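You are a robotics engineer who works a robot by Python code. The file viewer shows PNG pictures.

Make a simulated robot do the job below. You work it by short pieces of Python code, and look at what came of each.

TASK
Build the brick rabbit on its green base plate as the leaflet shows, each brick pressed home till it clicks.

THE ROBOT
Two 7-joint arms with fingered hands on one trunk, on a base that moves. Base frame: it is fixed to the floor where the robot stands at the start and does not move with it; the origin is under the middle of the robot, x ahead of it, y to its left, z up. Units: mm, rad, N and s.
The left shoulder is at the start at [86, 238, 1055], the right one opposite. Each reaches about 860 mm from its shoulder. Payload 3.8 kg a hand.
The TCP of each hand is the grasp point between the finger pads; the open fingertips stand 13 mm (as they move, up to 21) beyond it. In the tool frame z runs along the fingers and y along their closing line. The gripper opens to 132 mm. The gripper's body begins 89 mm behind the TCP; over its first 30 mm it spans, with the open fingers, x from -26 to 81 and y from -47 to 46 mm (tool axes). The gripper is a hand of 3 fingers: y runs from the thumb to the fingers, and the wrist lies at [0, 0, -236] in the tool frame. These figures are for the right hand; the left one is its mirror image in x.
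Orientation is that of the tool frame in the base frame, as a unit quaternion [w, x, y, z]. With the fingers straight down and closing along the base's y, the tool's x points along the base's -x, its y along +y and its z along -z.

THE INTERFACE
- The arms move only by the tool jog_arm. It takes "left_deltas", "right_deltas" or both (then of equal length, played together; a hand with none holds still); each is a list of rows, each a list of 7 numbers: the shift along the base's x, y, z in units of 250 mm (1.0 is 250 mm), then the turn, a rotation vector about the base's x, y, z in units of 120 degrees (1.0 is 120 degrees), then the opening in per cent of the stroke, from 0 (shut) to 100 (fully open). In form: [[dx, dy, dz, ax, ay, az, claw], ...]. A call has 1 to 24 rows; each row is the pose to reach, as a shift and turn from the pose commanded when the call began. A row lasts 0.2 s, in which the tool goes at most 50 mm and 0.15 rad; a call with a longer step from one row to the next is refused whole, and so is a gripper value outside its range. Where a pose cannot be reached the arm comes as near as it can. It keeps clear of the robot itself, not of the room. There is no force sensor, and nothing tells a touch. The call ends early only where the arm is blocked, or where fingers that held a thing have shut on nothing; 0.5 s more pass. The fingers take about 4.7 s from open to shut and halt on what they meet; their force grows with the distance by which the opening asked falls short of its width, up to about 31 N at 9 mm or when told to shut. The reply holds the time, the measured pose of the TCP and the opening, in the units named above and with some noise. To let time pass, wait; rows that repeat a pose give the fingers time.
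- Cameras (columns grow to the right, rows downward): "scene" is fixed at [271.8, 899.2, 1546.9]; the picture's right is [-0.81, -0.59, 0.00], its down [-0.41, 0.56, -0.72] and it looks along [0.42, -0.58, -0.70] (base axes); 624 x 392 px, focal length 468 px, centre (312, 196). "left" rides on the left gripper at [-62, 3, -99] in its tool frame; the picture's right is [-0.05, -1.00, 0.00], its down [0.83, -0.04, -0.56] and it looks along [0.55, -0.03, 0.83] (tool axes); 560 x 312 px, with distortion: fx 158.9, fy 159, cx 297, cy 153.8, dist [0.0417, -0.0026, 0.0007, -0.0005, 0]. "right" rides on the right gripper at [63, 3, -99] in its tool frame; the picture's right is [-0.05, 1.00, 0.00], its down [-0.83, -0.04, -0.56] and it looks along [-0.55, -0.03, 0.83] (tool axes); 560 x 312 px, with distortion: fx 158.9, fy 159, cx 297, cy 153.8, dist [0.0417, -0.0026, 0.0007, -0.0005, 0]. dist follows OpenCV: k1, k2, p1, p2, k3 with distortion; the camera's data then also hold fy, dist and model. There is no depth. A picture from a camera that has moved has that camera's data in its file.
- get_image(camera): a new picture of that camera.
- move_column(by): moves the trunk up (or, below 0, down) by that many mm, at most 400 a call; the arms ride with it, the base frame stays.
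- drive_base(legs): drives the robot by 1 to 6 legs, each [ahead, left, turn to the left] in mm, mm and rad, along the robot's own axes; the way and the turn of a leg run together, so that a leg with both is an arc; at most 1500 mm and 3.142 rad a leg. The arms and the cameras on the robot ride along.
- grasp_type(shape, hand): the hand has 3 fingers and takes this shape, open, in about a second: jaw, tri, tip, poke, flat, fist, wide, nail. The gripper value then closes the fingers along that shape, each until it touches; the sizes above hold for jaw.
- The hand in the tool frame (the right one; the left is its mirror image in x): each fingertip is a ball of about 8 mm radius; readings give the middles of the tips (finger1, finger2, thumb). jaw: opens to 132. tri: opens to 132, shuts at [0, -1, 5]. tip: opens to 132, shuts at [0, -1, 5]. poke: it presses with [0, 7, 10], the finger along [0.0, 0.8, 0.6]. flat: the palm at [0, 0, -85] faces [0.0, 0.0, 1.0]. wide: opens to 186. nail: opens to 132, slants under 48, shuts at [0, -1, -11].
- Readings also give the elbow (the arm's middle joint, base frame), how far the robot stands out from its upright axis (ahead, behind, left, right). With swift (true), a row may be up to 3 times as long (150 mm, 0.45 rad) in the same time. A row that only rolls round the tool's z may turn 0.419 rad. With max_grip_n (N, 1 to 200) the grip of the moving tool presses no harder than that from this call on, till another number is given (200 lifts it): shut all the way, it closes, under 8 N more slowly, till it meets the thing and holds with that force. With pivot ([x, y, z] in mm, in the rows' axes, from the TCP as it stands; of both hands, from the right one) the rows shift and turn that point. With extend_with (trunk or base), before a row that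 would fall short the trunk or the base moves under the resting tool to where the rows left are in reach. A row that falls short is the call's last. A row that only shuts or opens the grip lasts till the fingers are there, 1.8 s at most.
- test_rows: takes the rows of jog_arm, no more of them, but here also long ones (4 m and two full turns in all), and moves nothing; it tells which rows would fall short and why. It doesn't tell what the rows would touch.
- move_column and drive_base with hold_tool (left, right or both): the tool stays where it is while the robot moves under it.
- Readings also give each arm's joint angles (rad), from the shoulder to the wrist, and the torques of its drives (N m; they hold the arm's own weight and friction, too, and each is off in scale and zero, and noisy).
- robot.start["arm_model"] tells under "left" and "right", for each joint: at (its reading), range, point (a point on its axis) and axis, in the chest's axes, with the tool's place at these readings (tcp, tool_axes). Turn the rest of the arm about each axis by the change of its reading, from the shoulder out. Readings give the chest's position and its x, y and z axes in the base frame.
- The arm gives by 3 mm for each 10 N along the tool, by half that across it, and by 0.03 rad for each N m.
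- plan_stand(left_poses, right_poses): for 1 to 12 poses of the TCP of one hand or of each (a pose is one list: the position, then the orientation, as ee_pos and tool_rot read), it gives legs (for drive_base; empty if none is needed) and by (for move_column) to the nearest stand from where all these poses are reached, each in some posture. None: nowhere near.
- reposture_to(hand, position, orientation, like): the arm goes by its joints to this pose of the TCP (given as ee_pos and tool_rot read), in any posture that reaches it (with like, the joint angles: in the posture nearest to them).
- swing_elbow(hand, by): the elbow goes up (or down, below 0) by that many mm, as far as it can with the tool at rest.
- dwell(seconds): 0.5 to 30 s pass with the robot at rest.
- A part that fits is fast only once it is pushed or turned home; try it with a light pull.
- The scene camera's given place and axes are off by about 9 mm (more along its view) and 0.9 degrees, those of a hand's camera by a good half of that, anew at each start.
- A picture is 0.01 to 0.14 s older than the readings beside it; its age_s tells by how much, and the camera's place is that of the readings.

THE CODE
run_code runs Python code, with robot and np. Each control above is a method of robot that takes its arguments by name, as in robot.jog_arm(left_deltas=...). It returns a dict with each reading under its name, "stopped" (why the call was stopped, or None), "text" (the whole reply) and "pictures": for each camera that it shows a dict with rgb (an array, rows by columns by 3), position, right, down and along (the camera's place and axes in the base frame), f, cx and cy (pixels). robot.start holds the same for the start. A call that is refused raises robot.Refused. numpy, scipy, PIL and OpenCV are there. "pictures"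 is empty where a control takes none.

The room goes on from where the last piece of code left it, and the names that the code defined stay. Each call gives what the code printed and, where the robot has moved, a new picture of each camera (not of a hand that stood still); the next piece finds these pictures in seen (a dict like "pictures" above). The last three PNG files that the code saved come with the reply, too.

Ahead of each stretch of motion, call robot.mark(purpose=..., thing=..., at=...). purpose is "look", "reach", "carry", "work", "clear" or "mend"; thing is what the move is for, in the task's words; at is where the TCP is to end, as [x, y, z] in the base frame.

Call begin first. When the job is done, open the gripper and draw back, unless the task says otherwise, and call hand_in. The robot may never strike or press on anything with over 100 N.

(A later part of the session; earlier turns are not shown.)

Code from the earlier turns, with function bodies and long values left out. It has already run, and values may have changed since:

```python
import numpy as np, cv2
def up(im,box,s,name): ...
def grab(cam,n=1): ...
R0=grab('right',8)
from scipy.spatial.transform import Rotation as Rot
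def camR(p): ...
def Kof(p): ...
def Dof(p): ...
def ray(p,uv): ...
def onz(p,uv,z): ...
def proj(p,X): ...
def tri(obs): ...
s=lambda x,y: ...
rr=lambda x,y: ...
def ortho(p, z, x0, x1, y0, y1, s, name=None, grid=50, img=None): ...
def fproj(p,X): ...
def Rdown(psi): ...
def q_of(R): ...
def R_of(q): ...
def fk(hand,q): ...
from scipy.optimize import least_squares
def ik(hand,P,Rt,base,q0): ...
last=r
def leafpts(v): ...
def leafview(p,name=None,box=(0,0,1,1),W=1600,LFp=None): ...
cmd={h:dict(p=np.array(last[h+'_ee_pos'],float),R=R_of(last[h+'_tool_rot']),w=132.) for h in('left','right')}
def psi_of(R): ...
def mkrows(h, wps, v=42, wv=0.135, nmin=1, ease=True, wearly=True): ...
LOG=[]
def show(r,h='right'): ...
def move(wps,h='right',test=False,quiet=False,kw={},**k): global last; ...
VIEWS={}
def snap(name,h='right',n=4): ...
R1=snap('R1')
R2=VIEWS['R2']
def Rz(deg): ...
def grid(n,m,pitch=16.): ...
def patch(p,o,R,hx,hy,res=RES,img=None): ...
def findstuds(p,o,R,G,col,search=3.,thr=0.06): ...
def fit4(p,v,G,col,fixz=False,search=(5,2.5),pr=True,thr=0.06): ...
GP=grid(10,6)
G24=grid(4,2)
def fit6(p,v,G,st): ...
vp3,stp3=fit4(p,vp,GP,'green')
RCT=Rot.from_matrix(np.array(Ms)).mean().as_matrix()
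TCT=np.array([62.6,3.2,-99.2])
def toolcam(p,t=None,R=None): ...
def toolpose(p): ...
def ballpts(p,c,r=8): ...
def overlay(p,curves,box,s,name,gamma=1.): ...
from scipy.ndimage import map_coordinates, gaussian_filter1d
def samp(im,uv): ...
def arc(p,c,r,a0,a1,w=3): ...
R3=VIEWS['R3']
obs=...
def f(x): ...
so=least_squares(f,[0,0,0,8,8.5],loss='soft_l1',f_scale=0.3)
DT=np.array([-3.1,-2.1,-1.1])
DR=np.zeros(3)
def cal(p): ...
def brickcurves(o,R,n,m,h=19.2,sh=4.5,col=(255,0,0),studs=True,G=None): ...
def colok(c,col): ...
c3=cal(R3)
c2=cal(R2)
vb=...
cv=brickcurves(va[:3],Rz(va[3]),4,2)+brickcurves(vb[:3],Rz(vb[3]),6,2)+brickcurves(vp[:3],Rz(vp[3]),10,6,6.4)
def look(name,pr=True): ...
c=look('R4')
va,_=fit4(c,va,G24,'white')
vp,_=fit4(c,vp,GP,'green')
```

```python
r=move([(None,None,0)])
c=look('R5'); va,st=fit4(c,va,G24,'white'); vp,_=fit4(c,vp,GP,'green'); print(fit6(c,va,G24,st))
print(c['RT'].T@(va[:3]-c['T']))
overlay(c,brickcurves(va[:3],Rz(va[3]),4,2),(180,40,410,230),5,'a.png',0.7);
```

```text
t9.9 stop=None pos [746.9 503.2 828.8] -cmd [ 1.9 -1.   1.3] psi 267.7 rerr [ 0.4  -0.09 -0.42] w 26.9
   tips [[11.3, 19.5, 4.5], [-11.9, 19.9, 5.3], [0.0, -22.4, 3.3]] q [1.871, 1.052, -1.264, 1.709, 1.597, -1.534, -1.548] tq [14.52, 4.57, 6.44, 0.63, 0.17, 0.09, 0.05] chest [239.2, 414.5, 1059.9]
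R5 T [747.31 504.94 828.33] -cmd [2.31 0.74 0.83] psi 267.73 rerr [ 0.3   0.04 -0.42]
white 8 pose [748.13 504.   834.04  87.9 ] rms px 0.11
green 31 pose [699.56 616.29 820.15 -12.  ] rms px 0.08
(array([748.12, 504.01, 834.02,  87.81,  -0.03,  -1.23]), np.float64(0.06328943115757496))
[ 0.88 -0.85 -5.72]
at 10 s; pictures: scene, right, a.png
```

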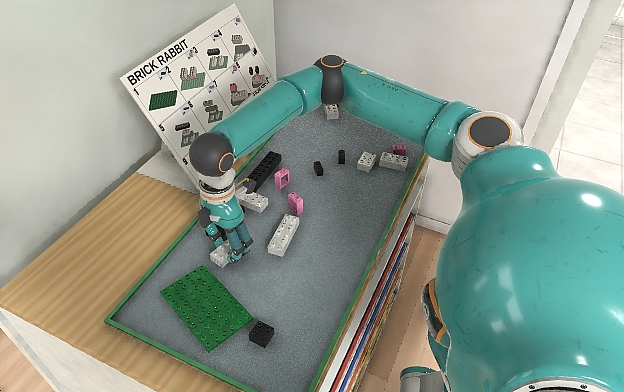

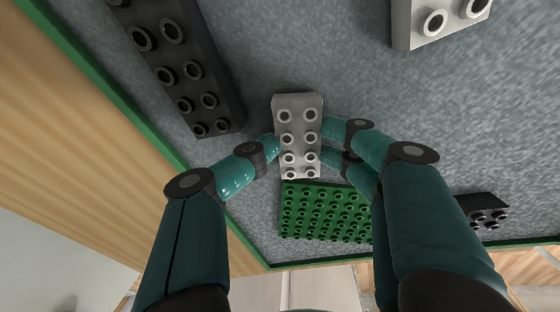

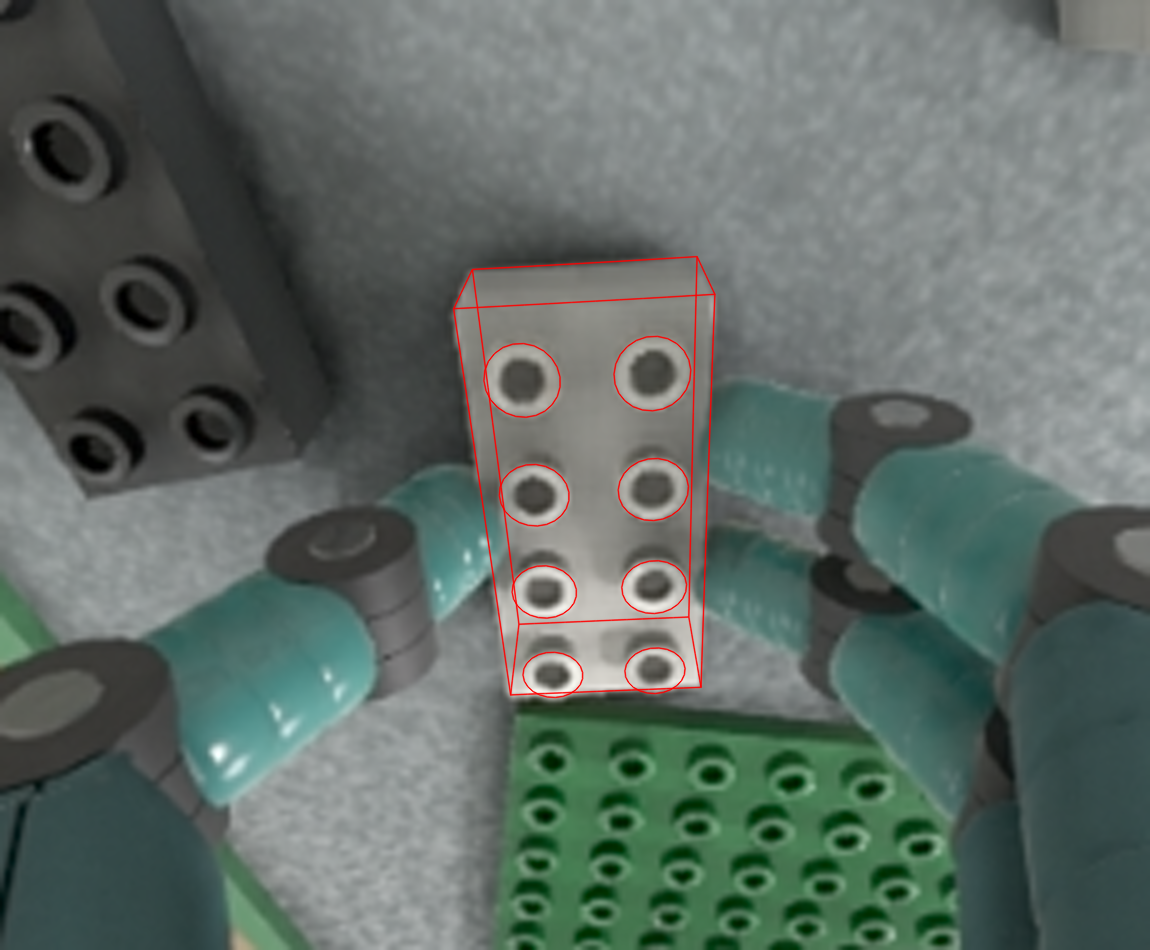

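```python
PL=np.array([698.5,616.3,819.5,-11.85])
def plate_pt(a,b,lev): return PL[:3]+Rz(PL[3])@np.array([a,b,19.2*lev])
def fitfull(c,o,R,G,col,search=(4,2),thr=0.06,tiltw=0.0,pr=True):
    o=np.array(o,float)
    for s_ in search:
        st=findstuds(c,o,R,G,col,s_,thr)
        if len(st)<2: print('too few',col); return o,R,st
        for it in range(2):
            ks=[a[0] for a in st]; U=np.array([a[1] for a in st])
            def f(x):
                Rn=Rot.from_rotvec(np.radians(x[3:])).as_matrix()@R
                return np.r_[(fproj(c,x[:3]+G[ks]@Rn.T)-U).ravel(),tiltw*np.degrees(Rn[:2,2])]
            so=least_squares(f,np.r_[o,0,0,0],loss='soft_l1',f_scale=0.3)
            e=np.linalg.norm(so.fun[:-2].reshape(-1,2),axis=1)
            if (e<0.6).sum()>=3: st=[a for a,b in zip(st,e) if b<0.6]
        o=so.x[:3]; R=Rot.from_rotvec(np.radians(so.x[3:])).as_matrix()@R
    if pr: print(' ',col,len(st),'at',o,'yaw %.2f'%psi_of(R),'normal',np.degrees(R[:2,2]),'rms %.2f'%np.sqrt(np.mean(so.fun[:-2]**2)))
    return o,R,st
def rel(c,n,m,col,inh,tgt,yaw,name='a.png',box=(180,20,410,230),G=None):
    # inh: stud-top centre in tool frame; tgt: (a,b,level)
    op,Rp,_=fitfull(c,PL[:3],Rz(PL[3]),GP,'green',tiltw=0.3)
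    ob,Rb,_=fitfull(c,c['T']+c['RT']@inh,c['RT']@np.diag([1,-1,-1.]),grid(n,m) if G is None else G,col,tiltw=0.02)
    d=Rp.T@(ob-op)-[tgt[0],tgt[1],19.2*tgt[2]]; Rr=Rp.T@Rb@Rz(-yaw); e=np.degrees(Rot.from_matrix(Rr).as_rotvec())
    db=d+Rr@[0,0,-23.7]+[0,0,23.7]
    print('  in plate frame: top off',d,'bottom off',db,'rot',e,' world bottom off',Rp@db,' in hand',c['RT'].T@(ob-c['T']))
    cv=brickcurves(ob,Rb,n,m)+brickcurves(op,Rp,10,6,6.4,col=(255,255,0))+brickcurves(op+Rp@[tgt[0],tgt[1],19.2*tgt[2]],Rp@Rz(yaw),n,m,col=(0,0,255),studs=False)
    overlay(c,cv,box,5,name,0.7)
    return Rp@db,Rp@e
t=plate_pt(32,0,1); print(t)
inh=np.array([0.9,-0.85,-5.7]); Rt=Rdown(258.15); T=t-Rt@inh; print(T)
robot.mark(purpose='carry',thing='white 2x4 brick (foot)',at=T.tolist())
r=move([([744,510,855],None,0),(T+[0,-8,24],Rt,0),(T+[-0.8,0,8],Rt,0)],v=[20,35,12])
c=look('R6'); db,e=rel(c,4,2,'white',inh,(32,0,1),-90)
```

```text
[729.82 609.73 838.7 ]
[729.17 610.78 833.  ]
t11.8 stop=None pos [728.4 609.5 842.3] -cmd [ 0.03 -1.28  1.3 ] psi 258.2 rerr [ 0.14 -0.18  0.08] w 26.9
   tips [[11.3, 19.5, 4.5], [-11.9, 19.9, 5.3], [0.0, -22.4, 3.3]] q [1.981, 0.735, -1.285, 1.4, 1.59, -1.578, -1.36] tq [17.24, 3.55, 6.24, 0.6, 0.07, 0.13, -0.04] chest [238.9, 413.1, 1061.0]
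R6 T [729.   610.99 841.28] -cmd [0.63 0.21 0.28] psi 258.14 rerr [ 0.05 -0.12 -0.01]
  green 13 at [698.45 616.38 820.04] yaw 348.00 normal [-0.18  0.07] rms 0.12
  white 8 at [729.6  609.82 847.28] yaw 258.17 normal [-1.44  0.7 ] rms 0.09
  in plate frame: top off [-0.08  0.04  7.93] bottom off [ 0.48 -0.11  7.94] rot [-0.35 -1.37  0.17]  world bottom off [ 0.42 -0.19  7.94]  in hand [ 1.01 -0.84 -6.  ]
at 12 s; pictures: scene, right, a.png
```

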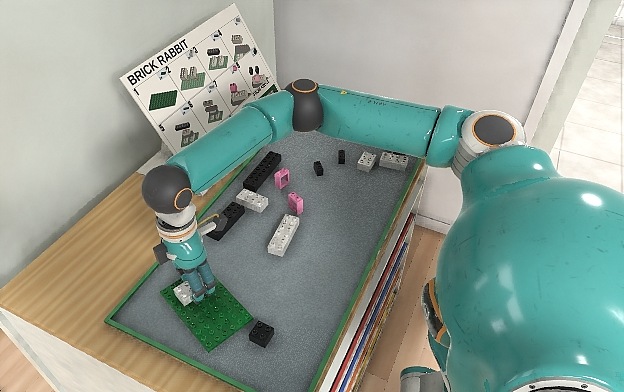

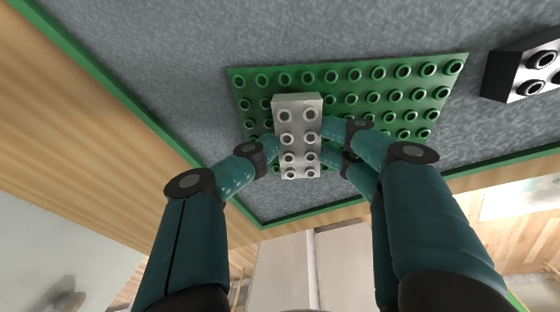

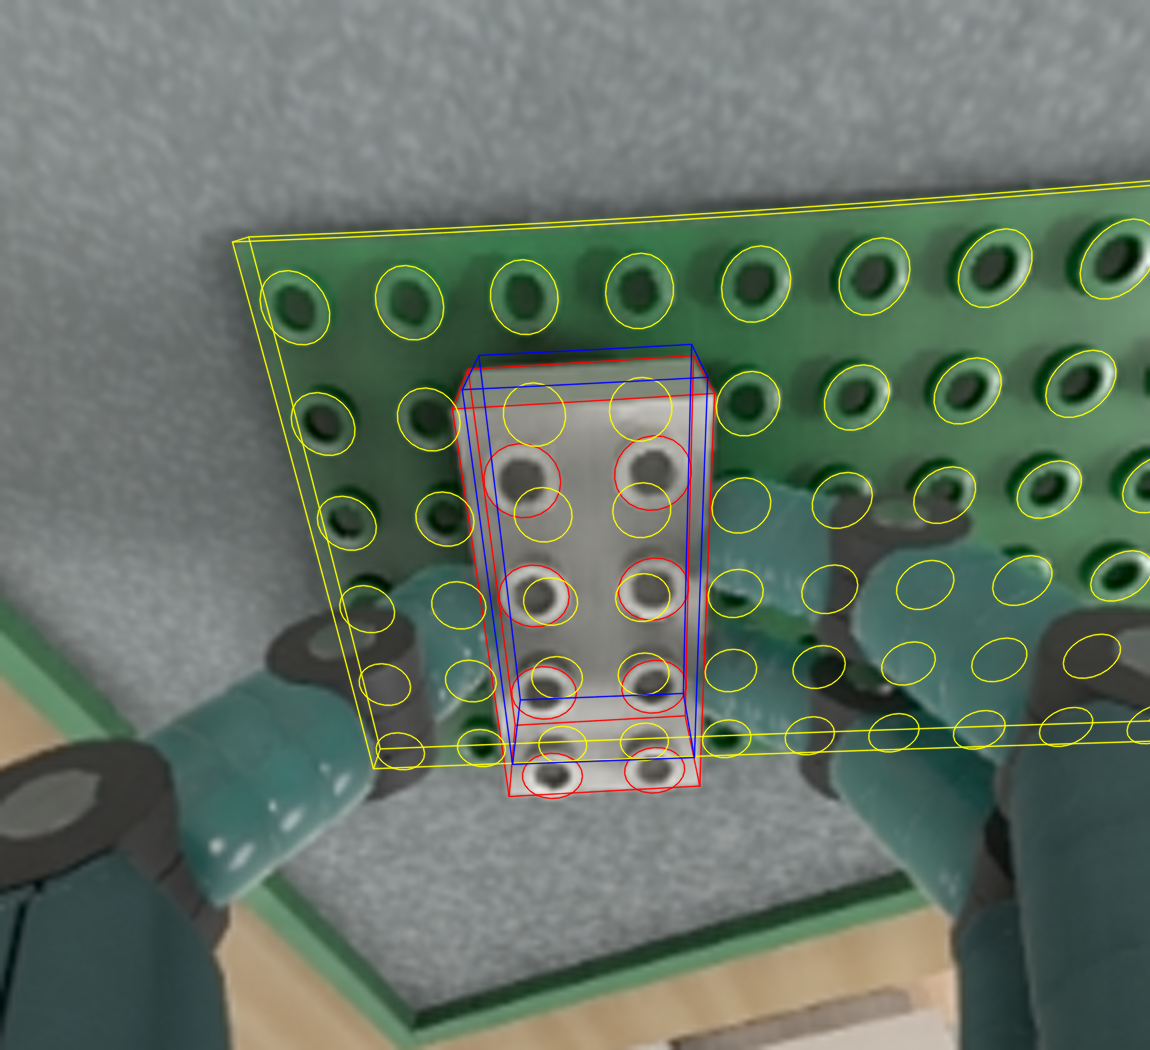

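```python
robot.mark(purpose='work',thing='white 2x4 brick (foot)',at=T.tolist())
P0=cmd['right']['p']+[-0.3,0.1,-8]
r=move([(P0+[0,0,-6],None,0)],v=4)
c=look('R7'); db,e=rel(c,4,2,'white',inh,(32,0,1),-90)
```

```text
t13.0 stop=None pos [729.4 611.1 836.3] -cmd [1.33 0.22 9.3 ] psi 258.2 rerr [ 0.31 -0.19  0.08] w 27.2
   tips [[11.3, 19.5, 4.5], [-11.9, 19.9, 5.3], [0.0, -22.4, 3.3]] q [1.969, 0.73, -1.285, 1.396, 1.58, -1.567, -1.363] tq [10.02, 1.66, 2.39, 0.2, -0.48, 1.11, 0.02] chest [237.4, 411.8, 1060.7]
R7 T [729.62 612.7  835.34] -cmd [1.55 1.82 8.34] psi 258.12 rerr [ 0.29 -0.11 -0.03]
  green 14 at [699.2  617.75 819.89] yaw 348.04 normal [-0.02  0.29] rms 0.10
  white 8 at [730.14 611.67 841.72] yaw 258.13 normal [-0.81  0.59] rms 0.08
  in plate frame: top off [-0.44  0.35  2.59] bottom off [-0.09  0.3   2.59] rot [-0.13 -0.84  0.09]  world bottom off [-0.03  0.33  2.59]  in hand [ 0.86 -0.73 -6.38]
at 13 s; pictures: scene, right, a.png
```

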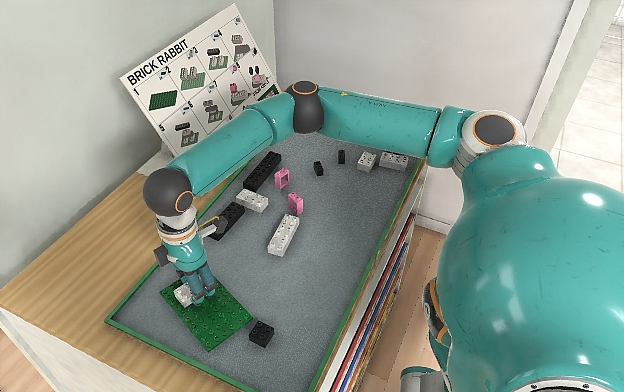

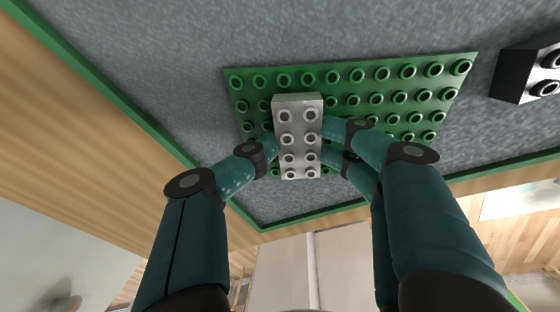

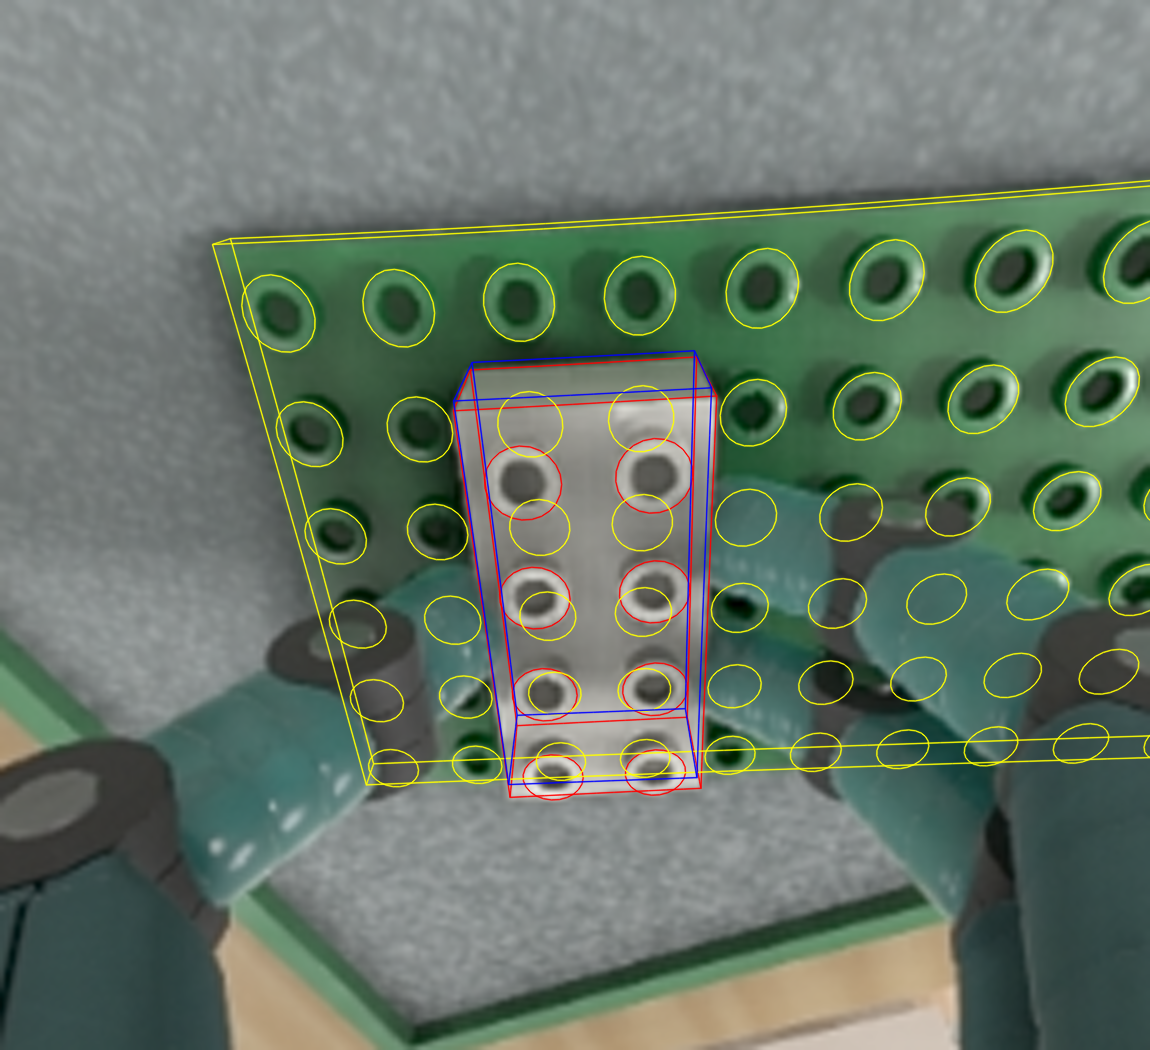

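```python
def force(r,r0,h='right'):
    q=np.array(r[h+'_joint angles']); C=np.array(r['chest axes']).T; p0=fk(h,q)[0]
    J=np.array([C@(fk(h,q+np.eye(7)[i]*1e-5)[0]-p0)/1e-5/1000 for i in range(7)])
    dt=np.array(r[h+'_joint torques'])-np.array(r0[h+'_joint torques']); w=1/np.array([.5,.4,.25,.25,.06,.06,.06])
    return np.linalg.lstsq(J*w[:,None],dt*w,rcond=None)[0]
rf=LOG[-2][2]; print('F',force(last,rf))
r=move([(P0+[0,0,-11],None,0)],v=2.5); print('F',force(last,rf))
c=look('R8'); db,e=rel(c,4,2,'white',inh,(32,0,1),-90)
```

```text
F [  2.35   4.25 -15.43]
t13.8 stop=None pos [729.3 610.7 832.7] -cmd [ 1.23 -0.18 10.7 ] psi 258.2 rerr [ 0.45 -0.37  0.08] w 27.3
   tips [[11.3, 19.5, 4.5], [-11.9, 19.9, 5.3], [0.0, -22.4, 3.3]] q [1.984, 0.735, -1.312, 1.4, 1.592, -1.548, -1.36] tq [8.34, 0.94, 0.77, 1.17, 0.04, 1.24, 0.12] chest [238.3, 413.5, 1059.5]
F [  0.33   4.68 -19.98]
R8 T [727.65 610.96 832.74] -cmd [-0.43  0.07 10.74] psi 258.07 rerr [ 0.33 -0.33 -0.08]
  green 12 at [697.35 616.12 820.23] yaw 348.02 normal [-0.07  0.25] rms 0.08
  white 8 at [728.16 609.71 839.7 ] yaw 258.00 normal [-1.59  0.48] rms 0.08
  in plate frame: top off [-0.49  0.05  0.2 ] bottom off [0.14 0.09 0.21] rot [ 0.09 -1.54 -0.02]  world bottom off [0.16 0.05 0.21]  in hand [ 1.06 -0.79 -6.96]
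at 14 s; pictures: scene, a.png
```

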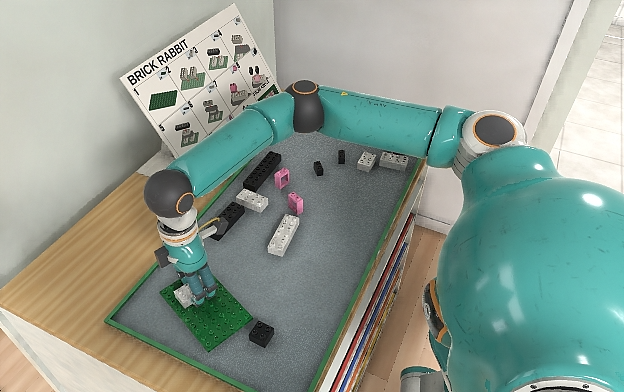

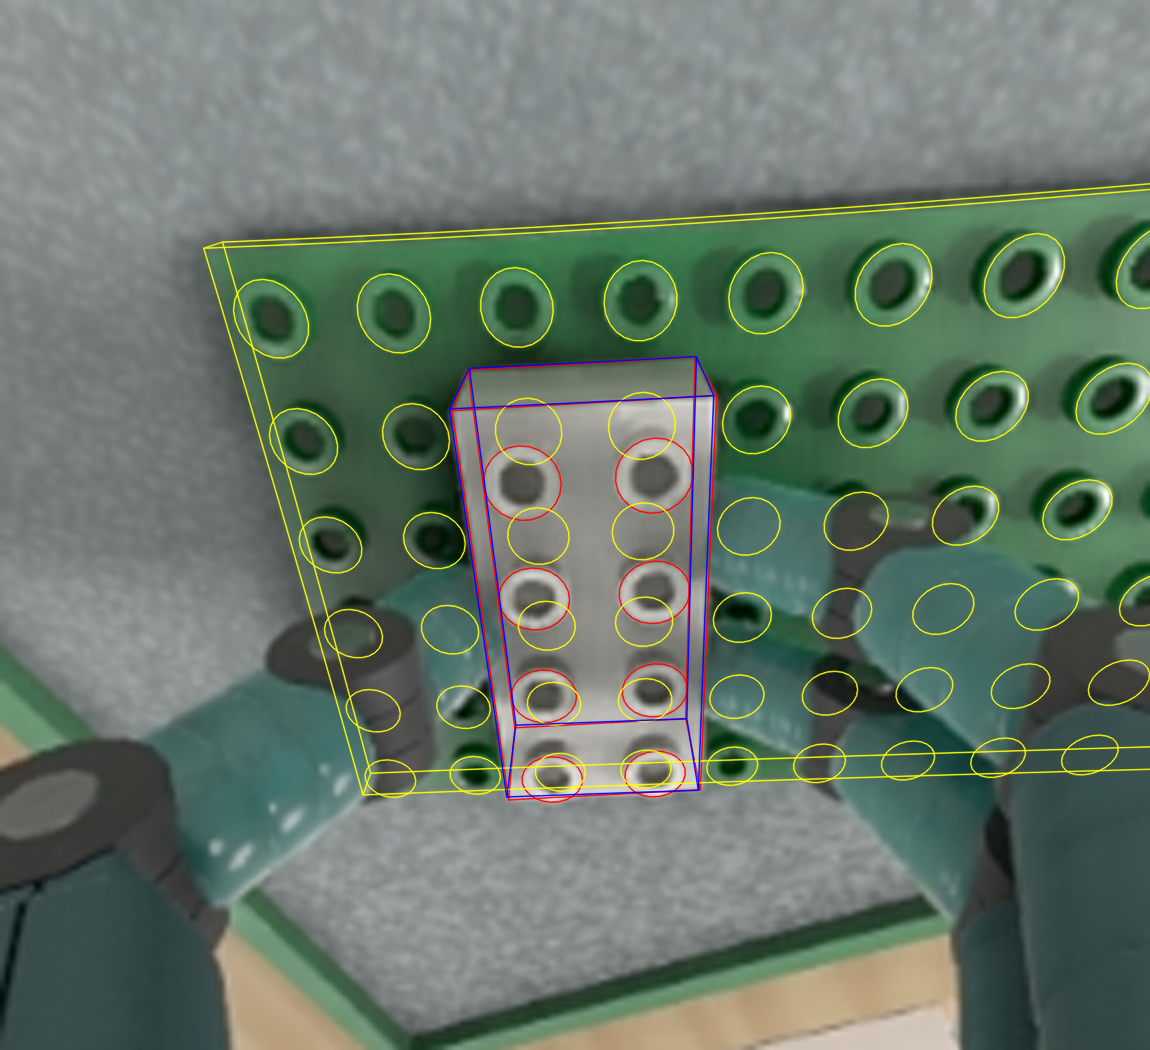

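```python
def rowsto(pts,h='right',kw={},R=None):
    # pts: list of (p,w) played one a row
    global last
    c=cmd[h]; rv=np.zeros(3) if R is None else Rot.from_matrix(R@c['R'].T).as_rotvec()
    rows=[[float(a) for a in [*((np.array(p)-c['p'])/250),*(rv/np.radians(120)),np.clip(w/1.32,0,100)]] for p,w in pts]
    r=robot.jog_arm(**{h+'_deltas':rows},**kw); cmd[h]=dict(p=np.array(pts[-1][0],float),R=c['R'] if R is None else R,w=pts[-1][1]); last=r
    LOG.append((h,dict(cmd[h]),{a:b for a,b in r.items() if a!='pictures'})); show(r,h)
    if r['stopped']: print(r['text']); raise RuntimeError('stopped')
    return r
Z=np.array([0,0,1.])
r=rowsto([(P0+Z*z,0) for z in(-13.5,-14,-8,-2,2.5)]); print('F',force(last,rf))
c=look('R9'); db,e=rel(c,4,2,'white',inh,(32,0,1),-90)
fit4(c,[808,445,832,96.5],grid(6,2),'black')
for n in('R6','R8','R9'): fit4(cal(VIEWS[n]),[578,606,832,5],grid(2,2),'black',search=(7,3))
```

```text
t15.2 stop=None pos [728.4 610.8 834.8] -cmd [ 0.33 -0.08 -0.7 ] psi 258.1 rerr [ 0.23 -0.11 -0.08] w 27.4
   tips [[11.3, 19.5, 4.5], [-11.9, 19.9, 5.3], [0.0, -22.4, 3.3]] q [1.986, 0.738, -1.307, 1.403, 1.597, -1.559, -1.358] tq [17.49, 5.19, 7.01, 0.93, 0.1, 0.0, 0.14] chest [239.7, 413.1, 1059.2]
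F [-0.06 -0.7   2.43]
R9 T [727.39 611.37 835.28] -cmd [-0.68  0.49 -0.22] psi 258.14 rerr [ 0.09  0.06 -0.01]
  green 14 at [697.13 616.63 821.7 ] yaw 348.09 normal [-0.31  0.51] rms 0.11
  white 8 at [727.95 610.18 841.48] yaw 258.15 normal [-1.56  0.92] rms 0.09
  in plate frame: top off [-0.36 -0.1   0.35] bottom off [ 0.18 -0.16  0.36] rot [-0.14 -1.31  0.07]  world bottom off [ 0.14 -0.19  0.36]  in hand [ 1.04 -0.79 -6.2 ]
too few 0
too few 0
too few 0
too few 0
at 15 s; pictures: scene, a.png
```

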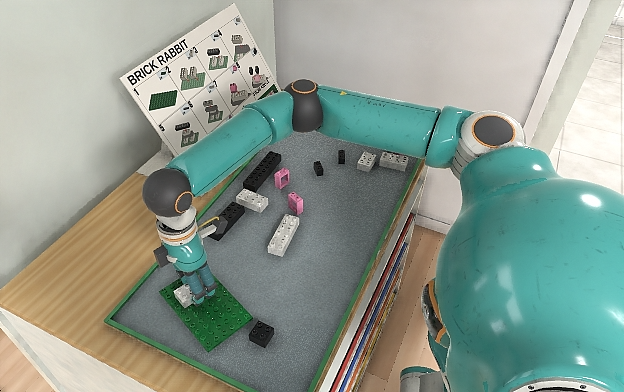

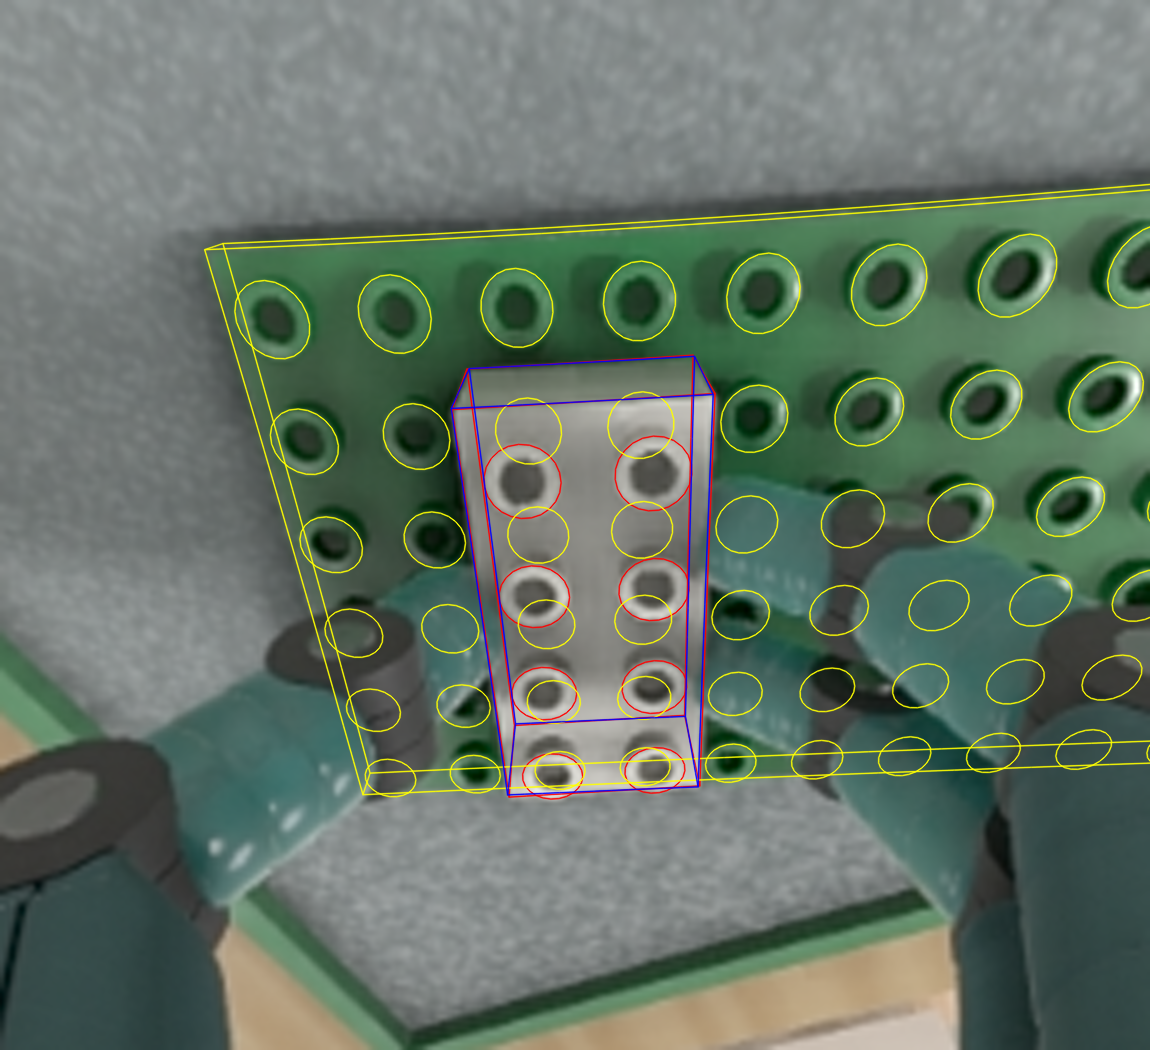

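```python
c0=cal(R0); c1=cal(R1)
ortho(c0,828,560,960,-150,330,3,'a.png',50); ortho(c1,828,540,940,50,650,3,'b.png',50)
c0_=np.array(robot.start['chest position'])
```

```text
at 15 s; pictures: a.png, b.png
```

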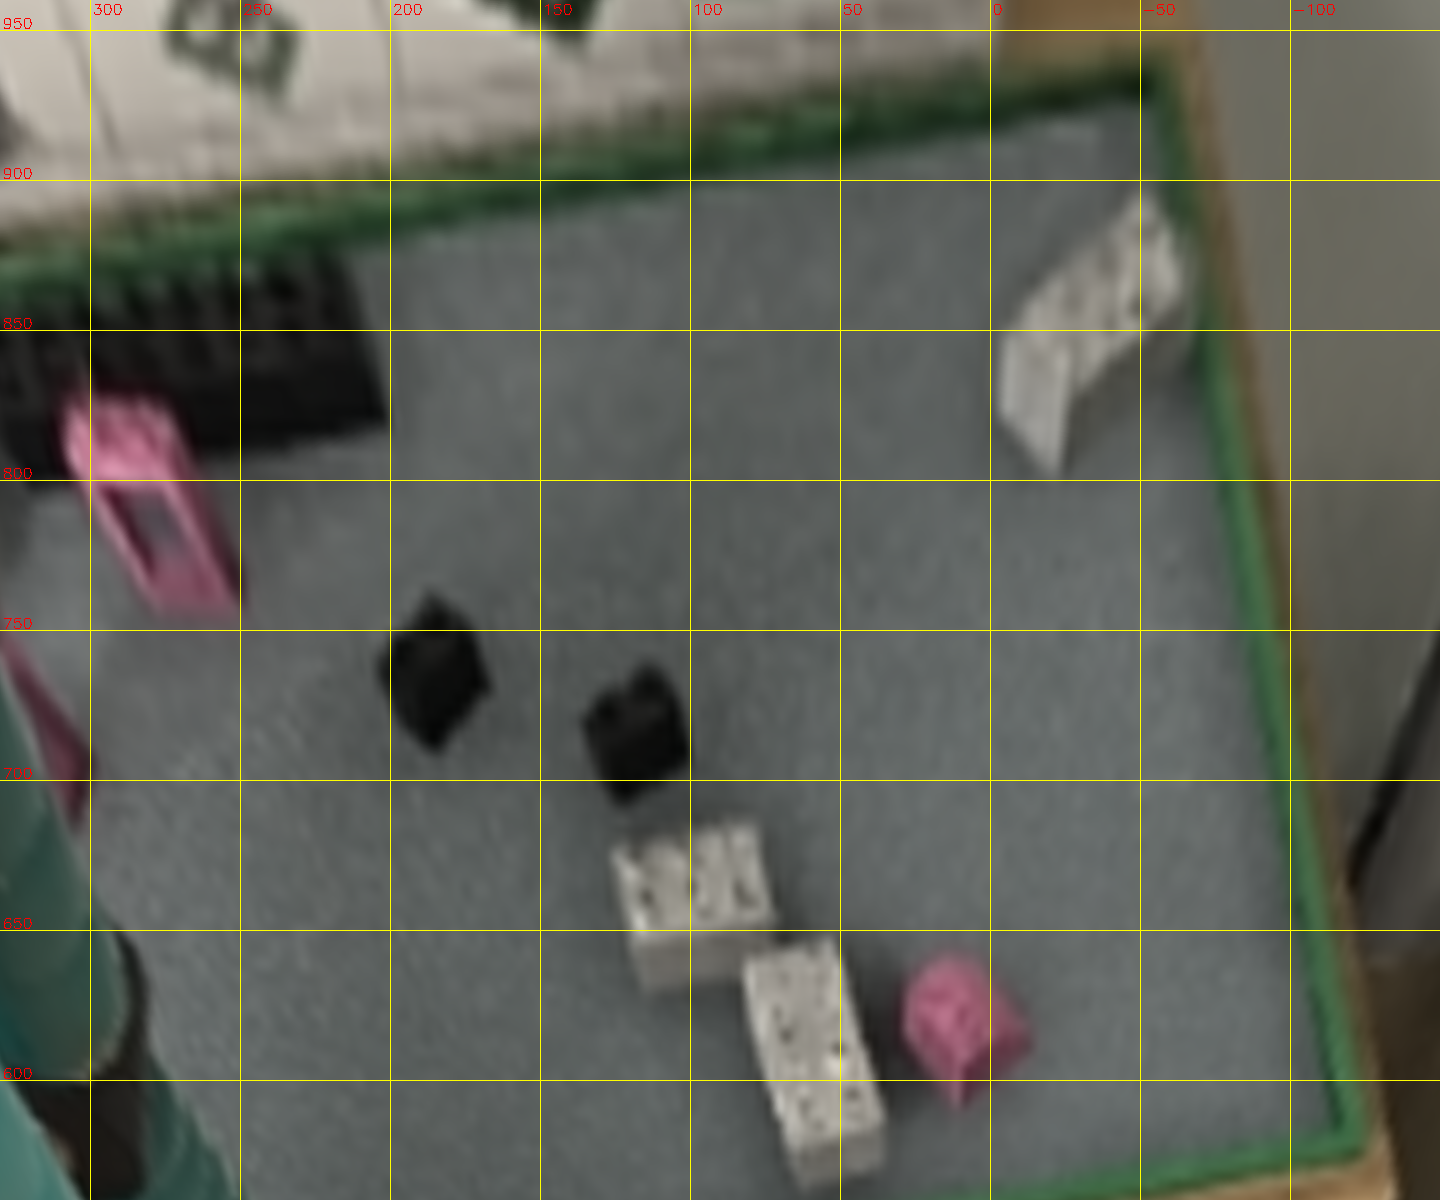

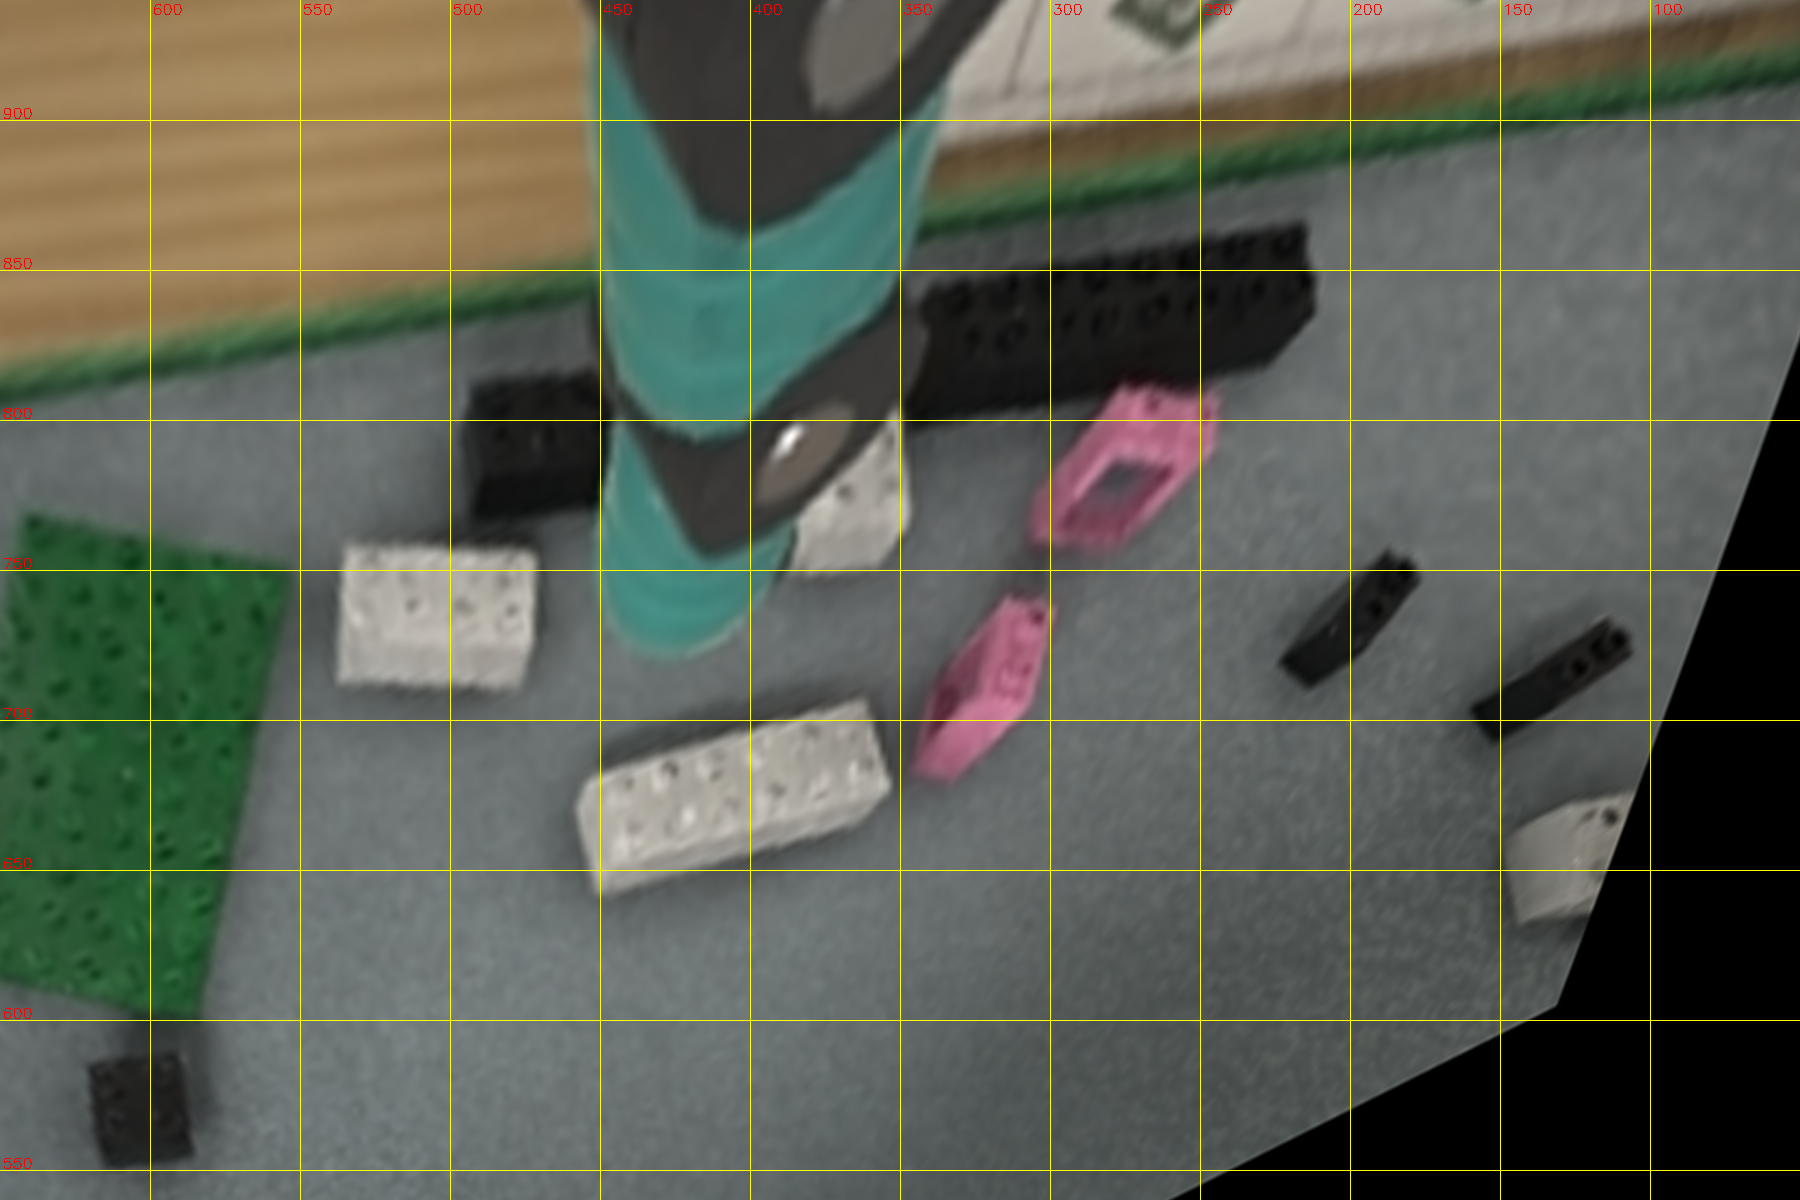

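```python
cR0=c0; c0=c0_
robot.mark(purpose='clear',thing='white 2x4 brick (foot)',at=(P0+Z*40).tolist())
r=rowsto([(P0+Z*-0.8,0),(P0+Z*-0.8,46)])
robot.mark(purpose='reach',thing='second white 2x4 brick (foot)',at=[797,365,828])
r=move([(P0+Z*32,None,46),([785,420,885],Rdown(269),82),([797,366,868],Rdown(272),82)],v=[25,45,30])
c=look('R10'); up(c['rgb'],(0,0,560,312),3,'a.png')
ortho(c,832,680,900,280,480,5,'b.png',20);
```

```text
t16.8 stop=None pos [727.3 610.  833.3] -cmd [-0.77 -0.88  1.1 ] psi 258.1 rerr [ 0.23 -0.11 -0.08] w 46.0
   tips [[11.3, 32.0, 5.1], [-11.3, 32.4, 5.5], [-1.0, -31.6, 4.0]] q [1.981, 0.738, -1.307, 1.408, 1.593, -1.553, -1.354] tq [17.26, 4.07, 6.38, 0.62, 0.14, 0.1, 0.0] chest [239.6, 412.9, 1059.3]
t19.3 stop=None pos [798.5 364.4 867.8] -cmd [ 1.5 -1.6 -0.2] psi 271.8 rerr [ 0.33 -0.16 -0.22] w 81.7
   tips [[11.8, 49.0, 5.4], [-11.9, 49.1, 5.8], [0.2, -50.1, 3.5]] q [1.82, 1.442, -1.216, 1.794, 1.703, -1.546, -1.911] tq [11.44, 4.88, 6.31, 0.12, 0.19, 0.0, 0.03] chest [239.1, 414.1, 1060.4]
R10 T [798.63 365.22 868.19] -cmd [ 1.63 -0.78  0.19] psi 271.70 rerr [ 0.26 -0.05 -0.3 ]
at 19 s; pictures: scene, right, a.png, b.png
```

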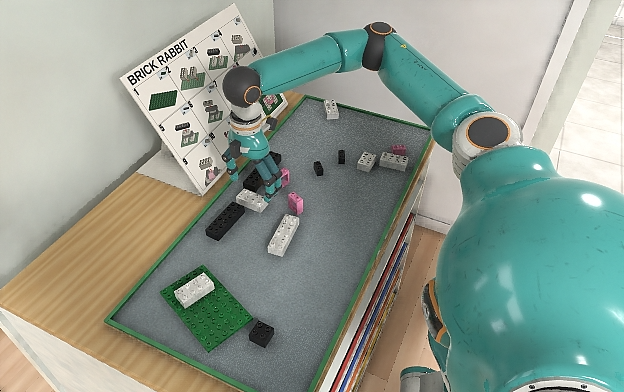

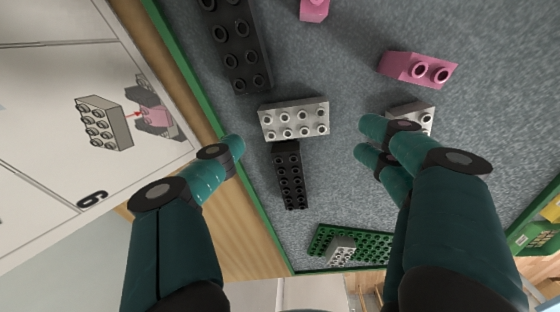

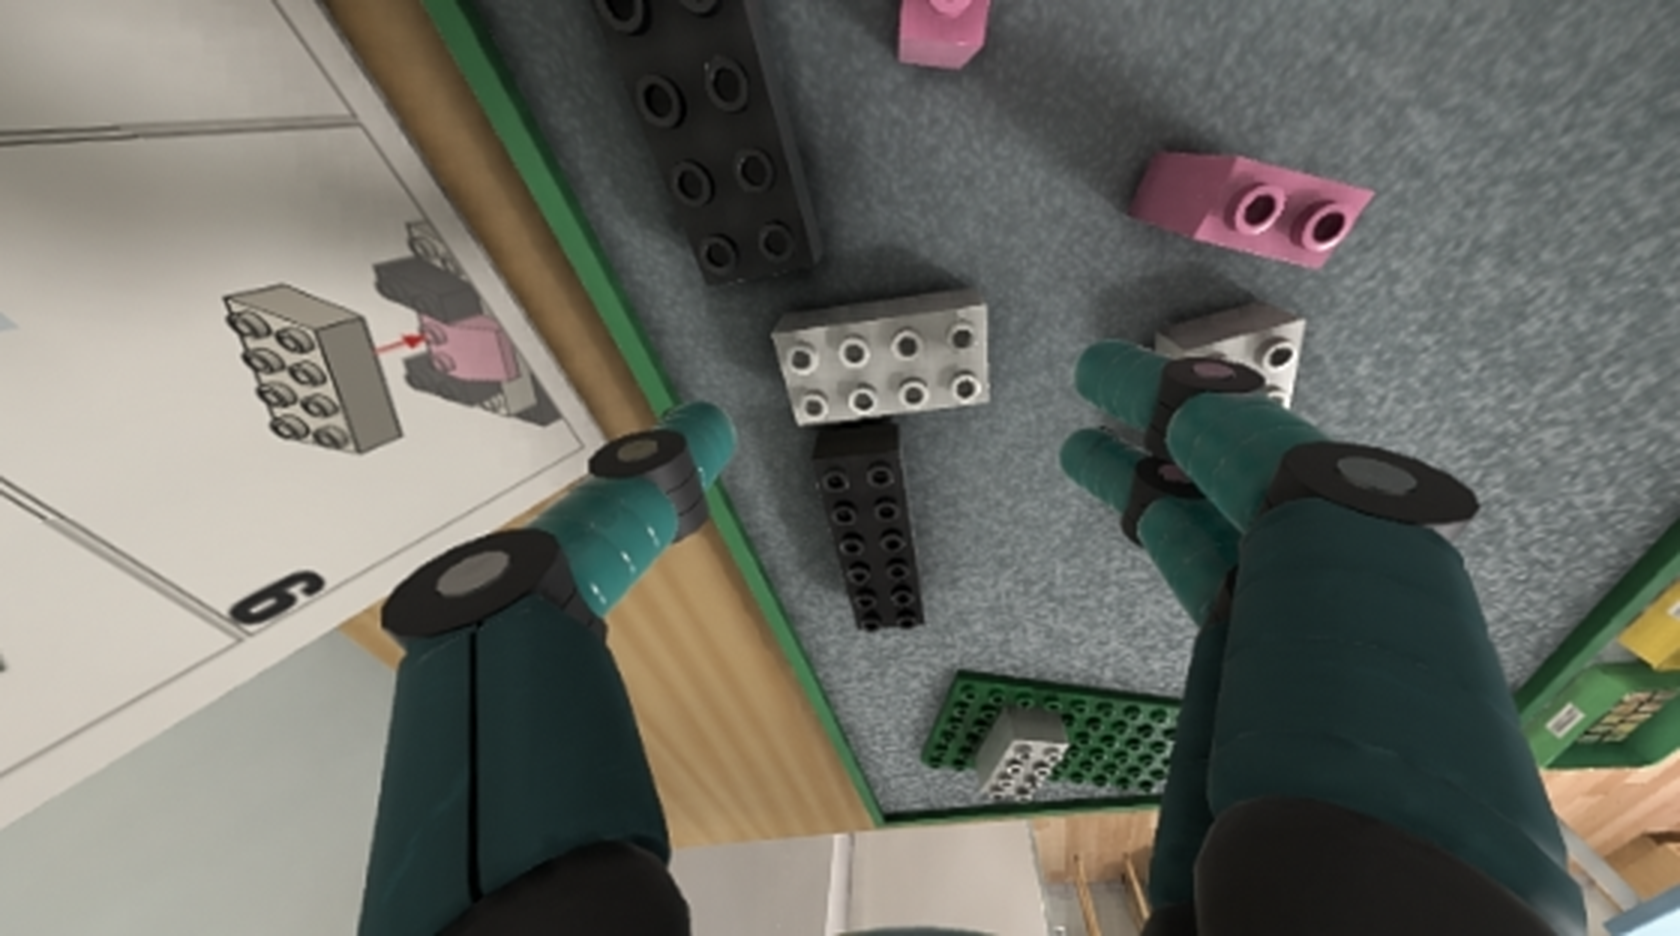

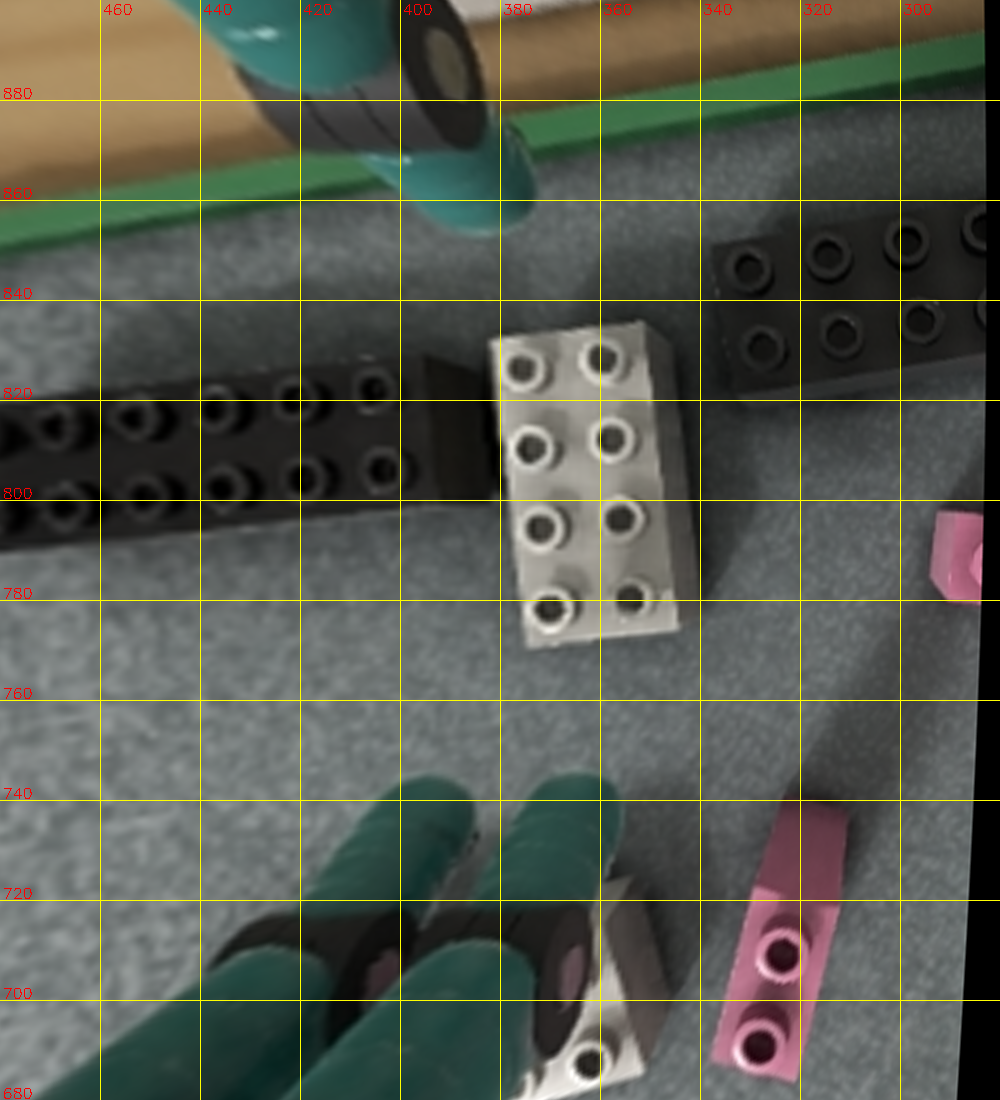

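```python
vB,_=fit4(c,[803.5,365,832,6.5],G24,'white'); vb,_=fit4(c,vb,grid(6,2),'black'); v28,_=fit4(c,[848,274,832,100],grid(8,2),'black')
e2=onz(c,[(1258/3,210/3),(1323/3,228/3)],851.5); print(e2); ve2,_=fit4(c,[*e2.mean(0),-13],grid(2,1),'pink')
leafview(c,'c.png',(0,0.55,0.45,1.05),1000)
def grasp_pose(v,psi,dz=-4.5,off=(0,-0.7)):
    R=Rdown(psi); return np.array([v[0],v[1],v[2]+dz])-R@[off[0],off[1],0],R
psi=vB[3]+270; Tg,Rg=grasp_pose(vB,psi,-4.2)
err=c['T']-c['cmd']['p']
r=move([(Tg-err+Z*20,Rdown(psi+.3),78),(Tg-err,None,78)],v=20)
c=look('R11'); vB,_=fit4(c,vB,G24,'white'); print(c['RT'].T@(vB[:3]-c['T']))
overlay(c,brickcurves(vB[:3],Rz(vB[3]),4,2),(180,40,410,230),5,'a.png',0.7);
```

```text
white 8 pose [803.17 364.53 833.12   6.59] rms px 0.05
black 12 pose [809.34 443.57 833.01  96.42] rms px 0.08
black 6 pose [847.56 273.7  833.86  99.75] rms px 0.07
[[721.81 321.18 851.5 ]
 [706.81 325.26 851.5 ]]
pink 2 pose [714.75 322.78 852.58 -14.04] rms px 0.00
t20.4 stop=None pos [801.1 365.2 829.2] -cmd [ 0.26 -0.03  0.46] psi 276.8 rerr [ 0.24  0.1  -0.08] w 77.7
   tips [[11.3, 46.6, 4.6], [-12.4, 46.6, 5.4], [-0.2, -47.4, 4.1]] q [1.749, 1.414, -1.232, 1.782, 1.651, -1.478, -2.005] tq [11.56, 6.44, 6.36, 0.88, 0.07, 0.23, 0.02] chest [239.1, 414.1, 1060.4]
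R11 T [800.76 365.61 829.72] -cmd [-0.08  0.38  0.99] psi 276.84 rerr [ 0.1   0.15 -0.05]
white 8 pose [801.67 365.28 833.27   6.61] rms px 0.05
[ 0.44 -0.85 -3.54]
at 20 s; pictures: scene, right, c.png, a.png
```

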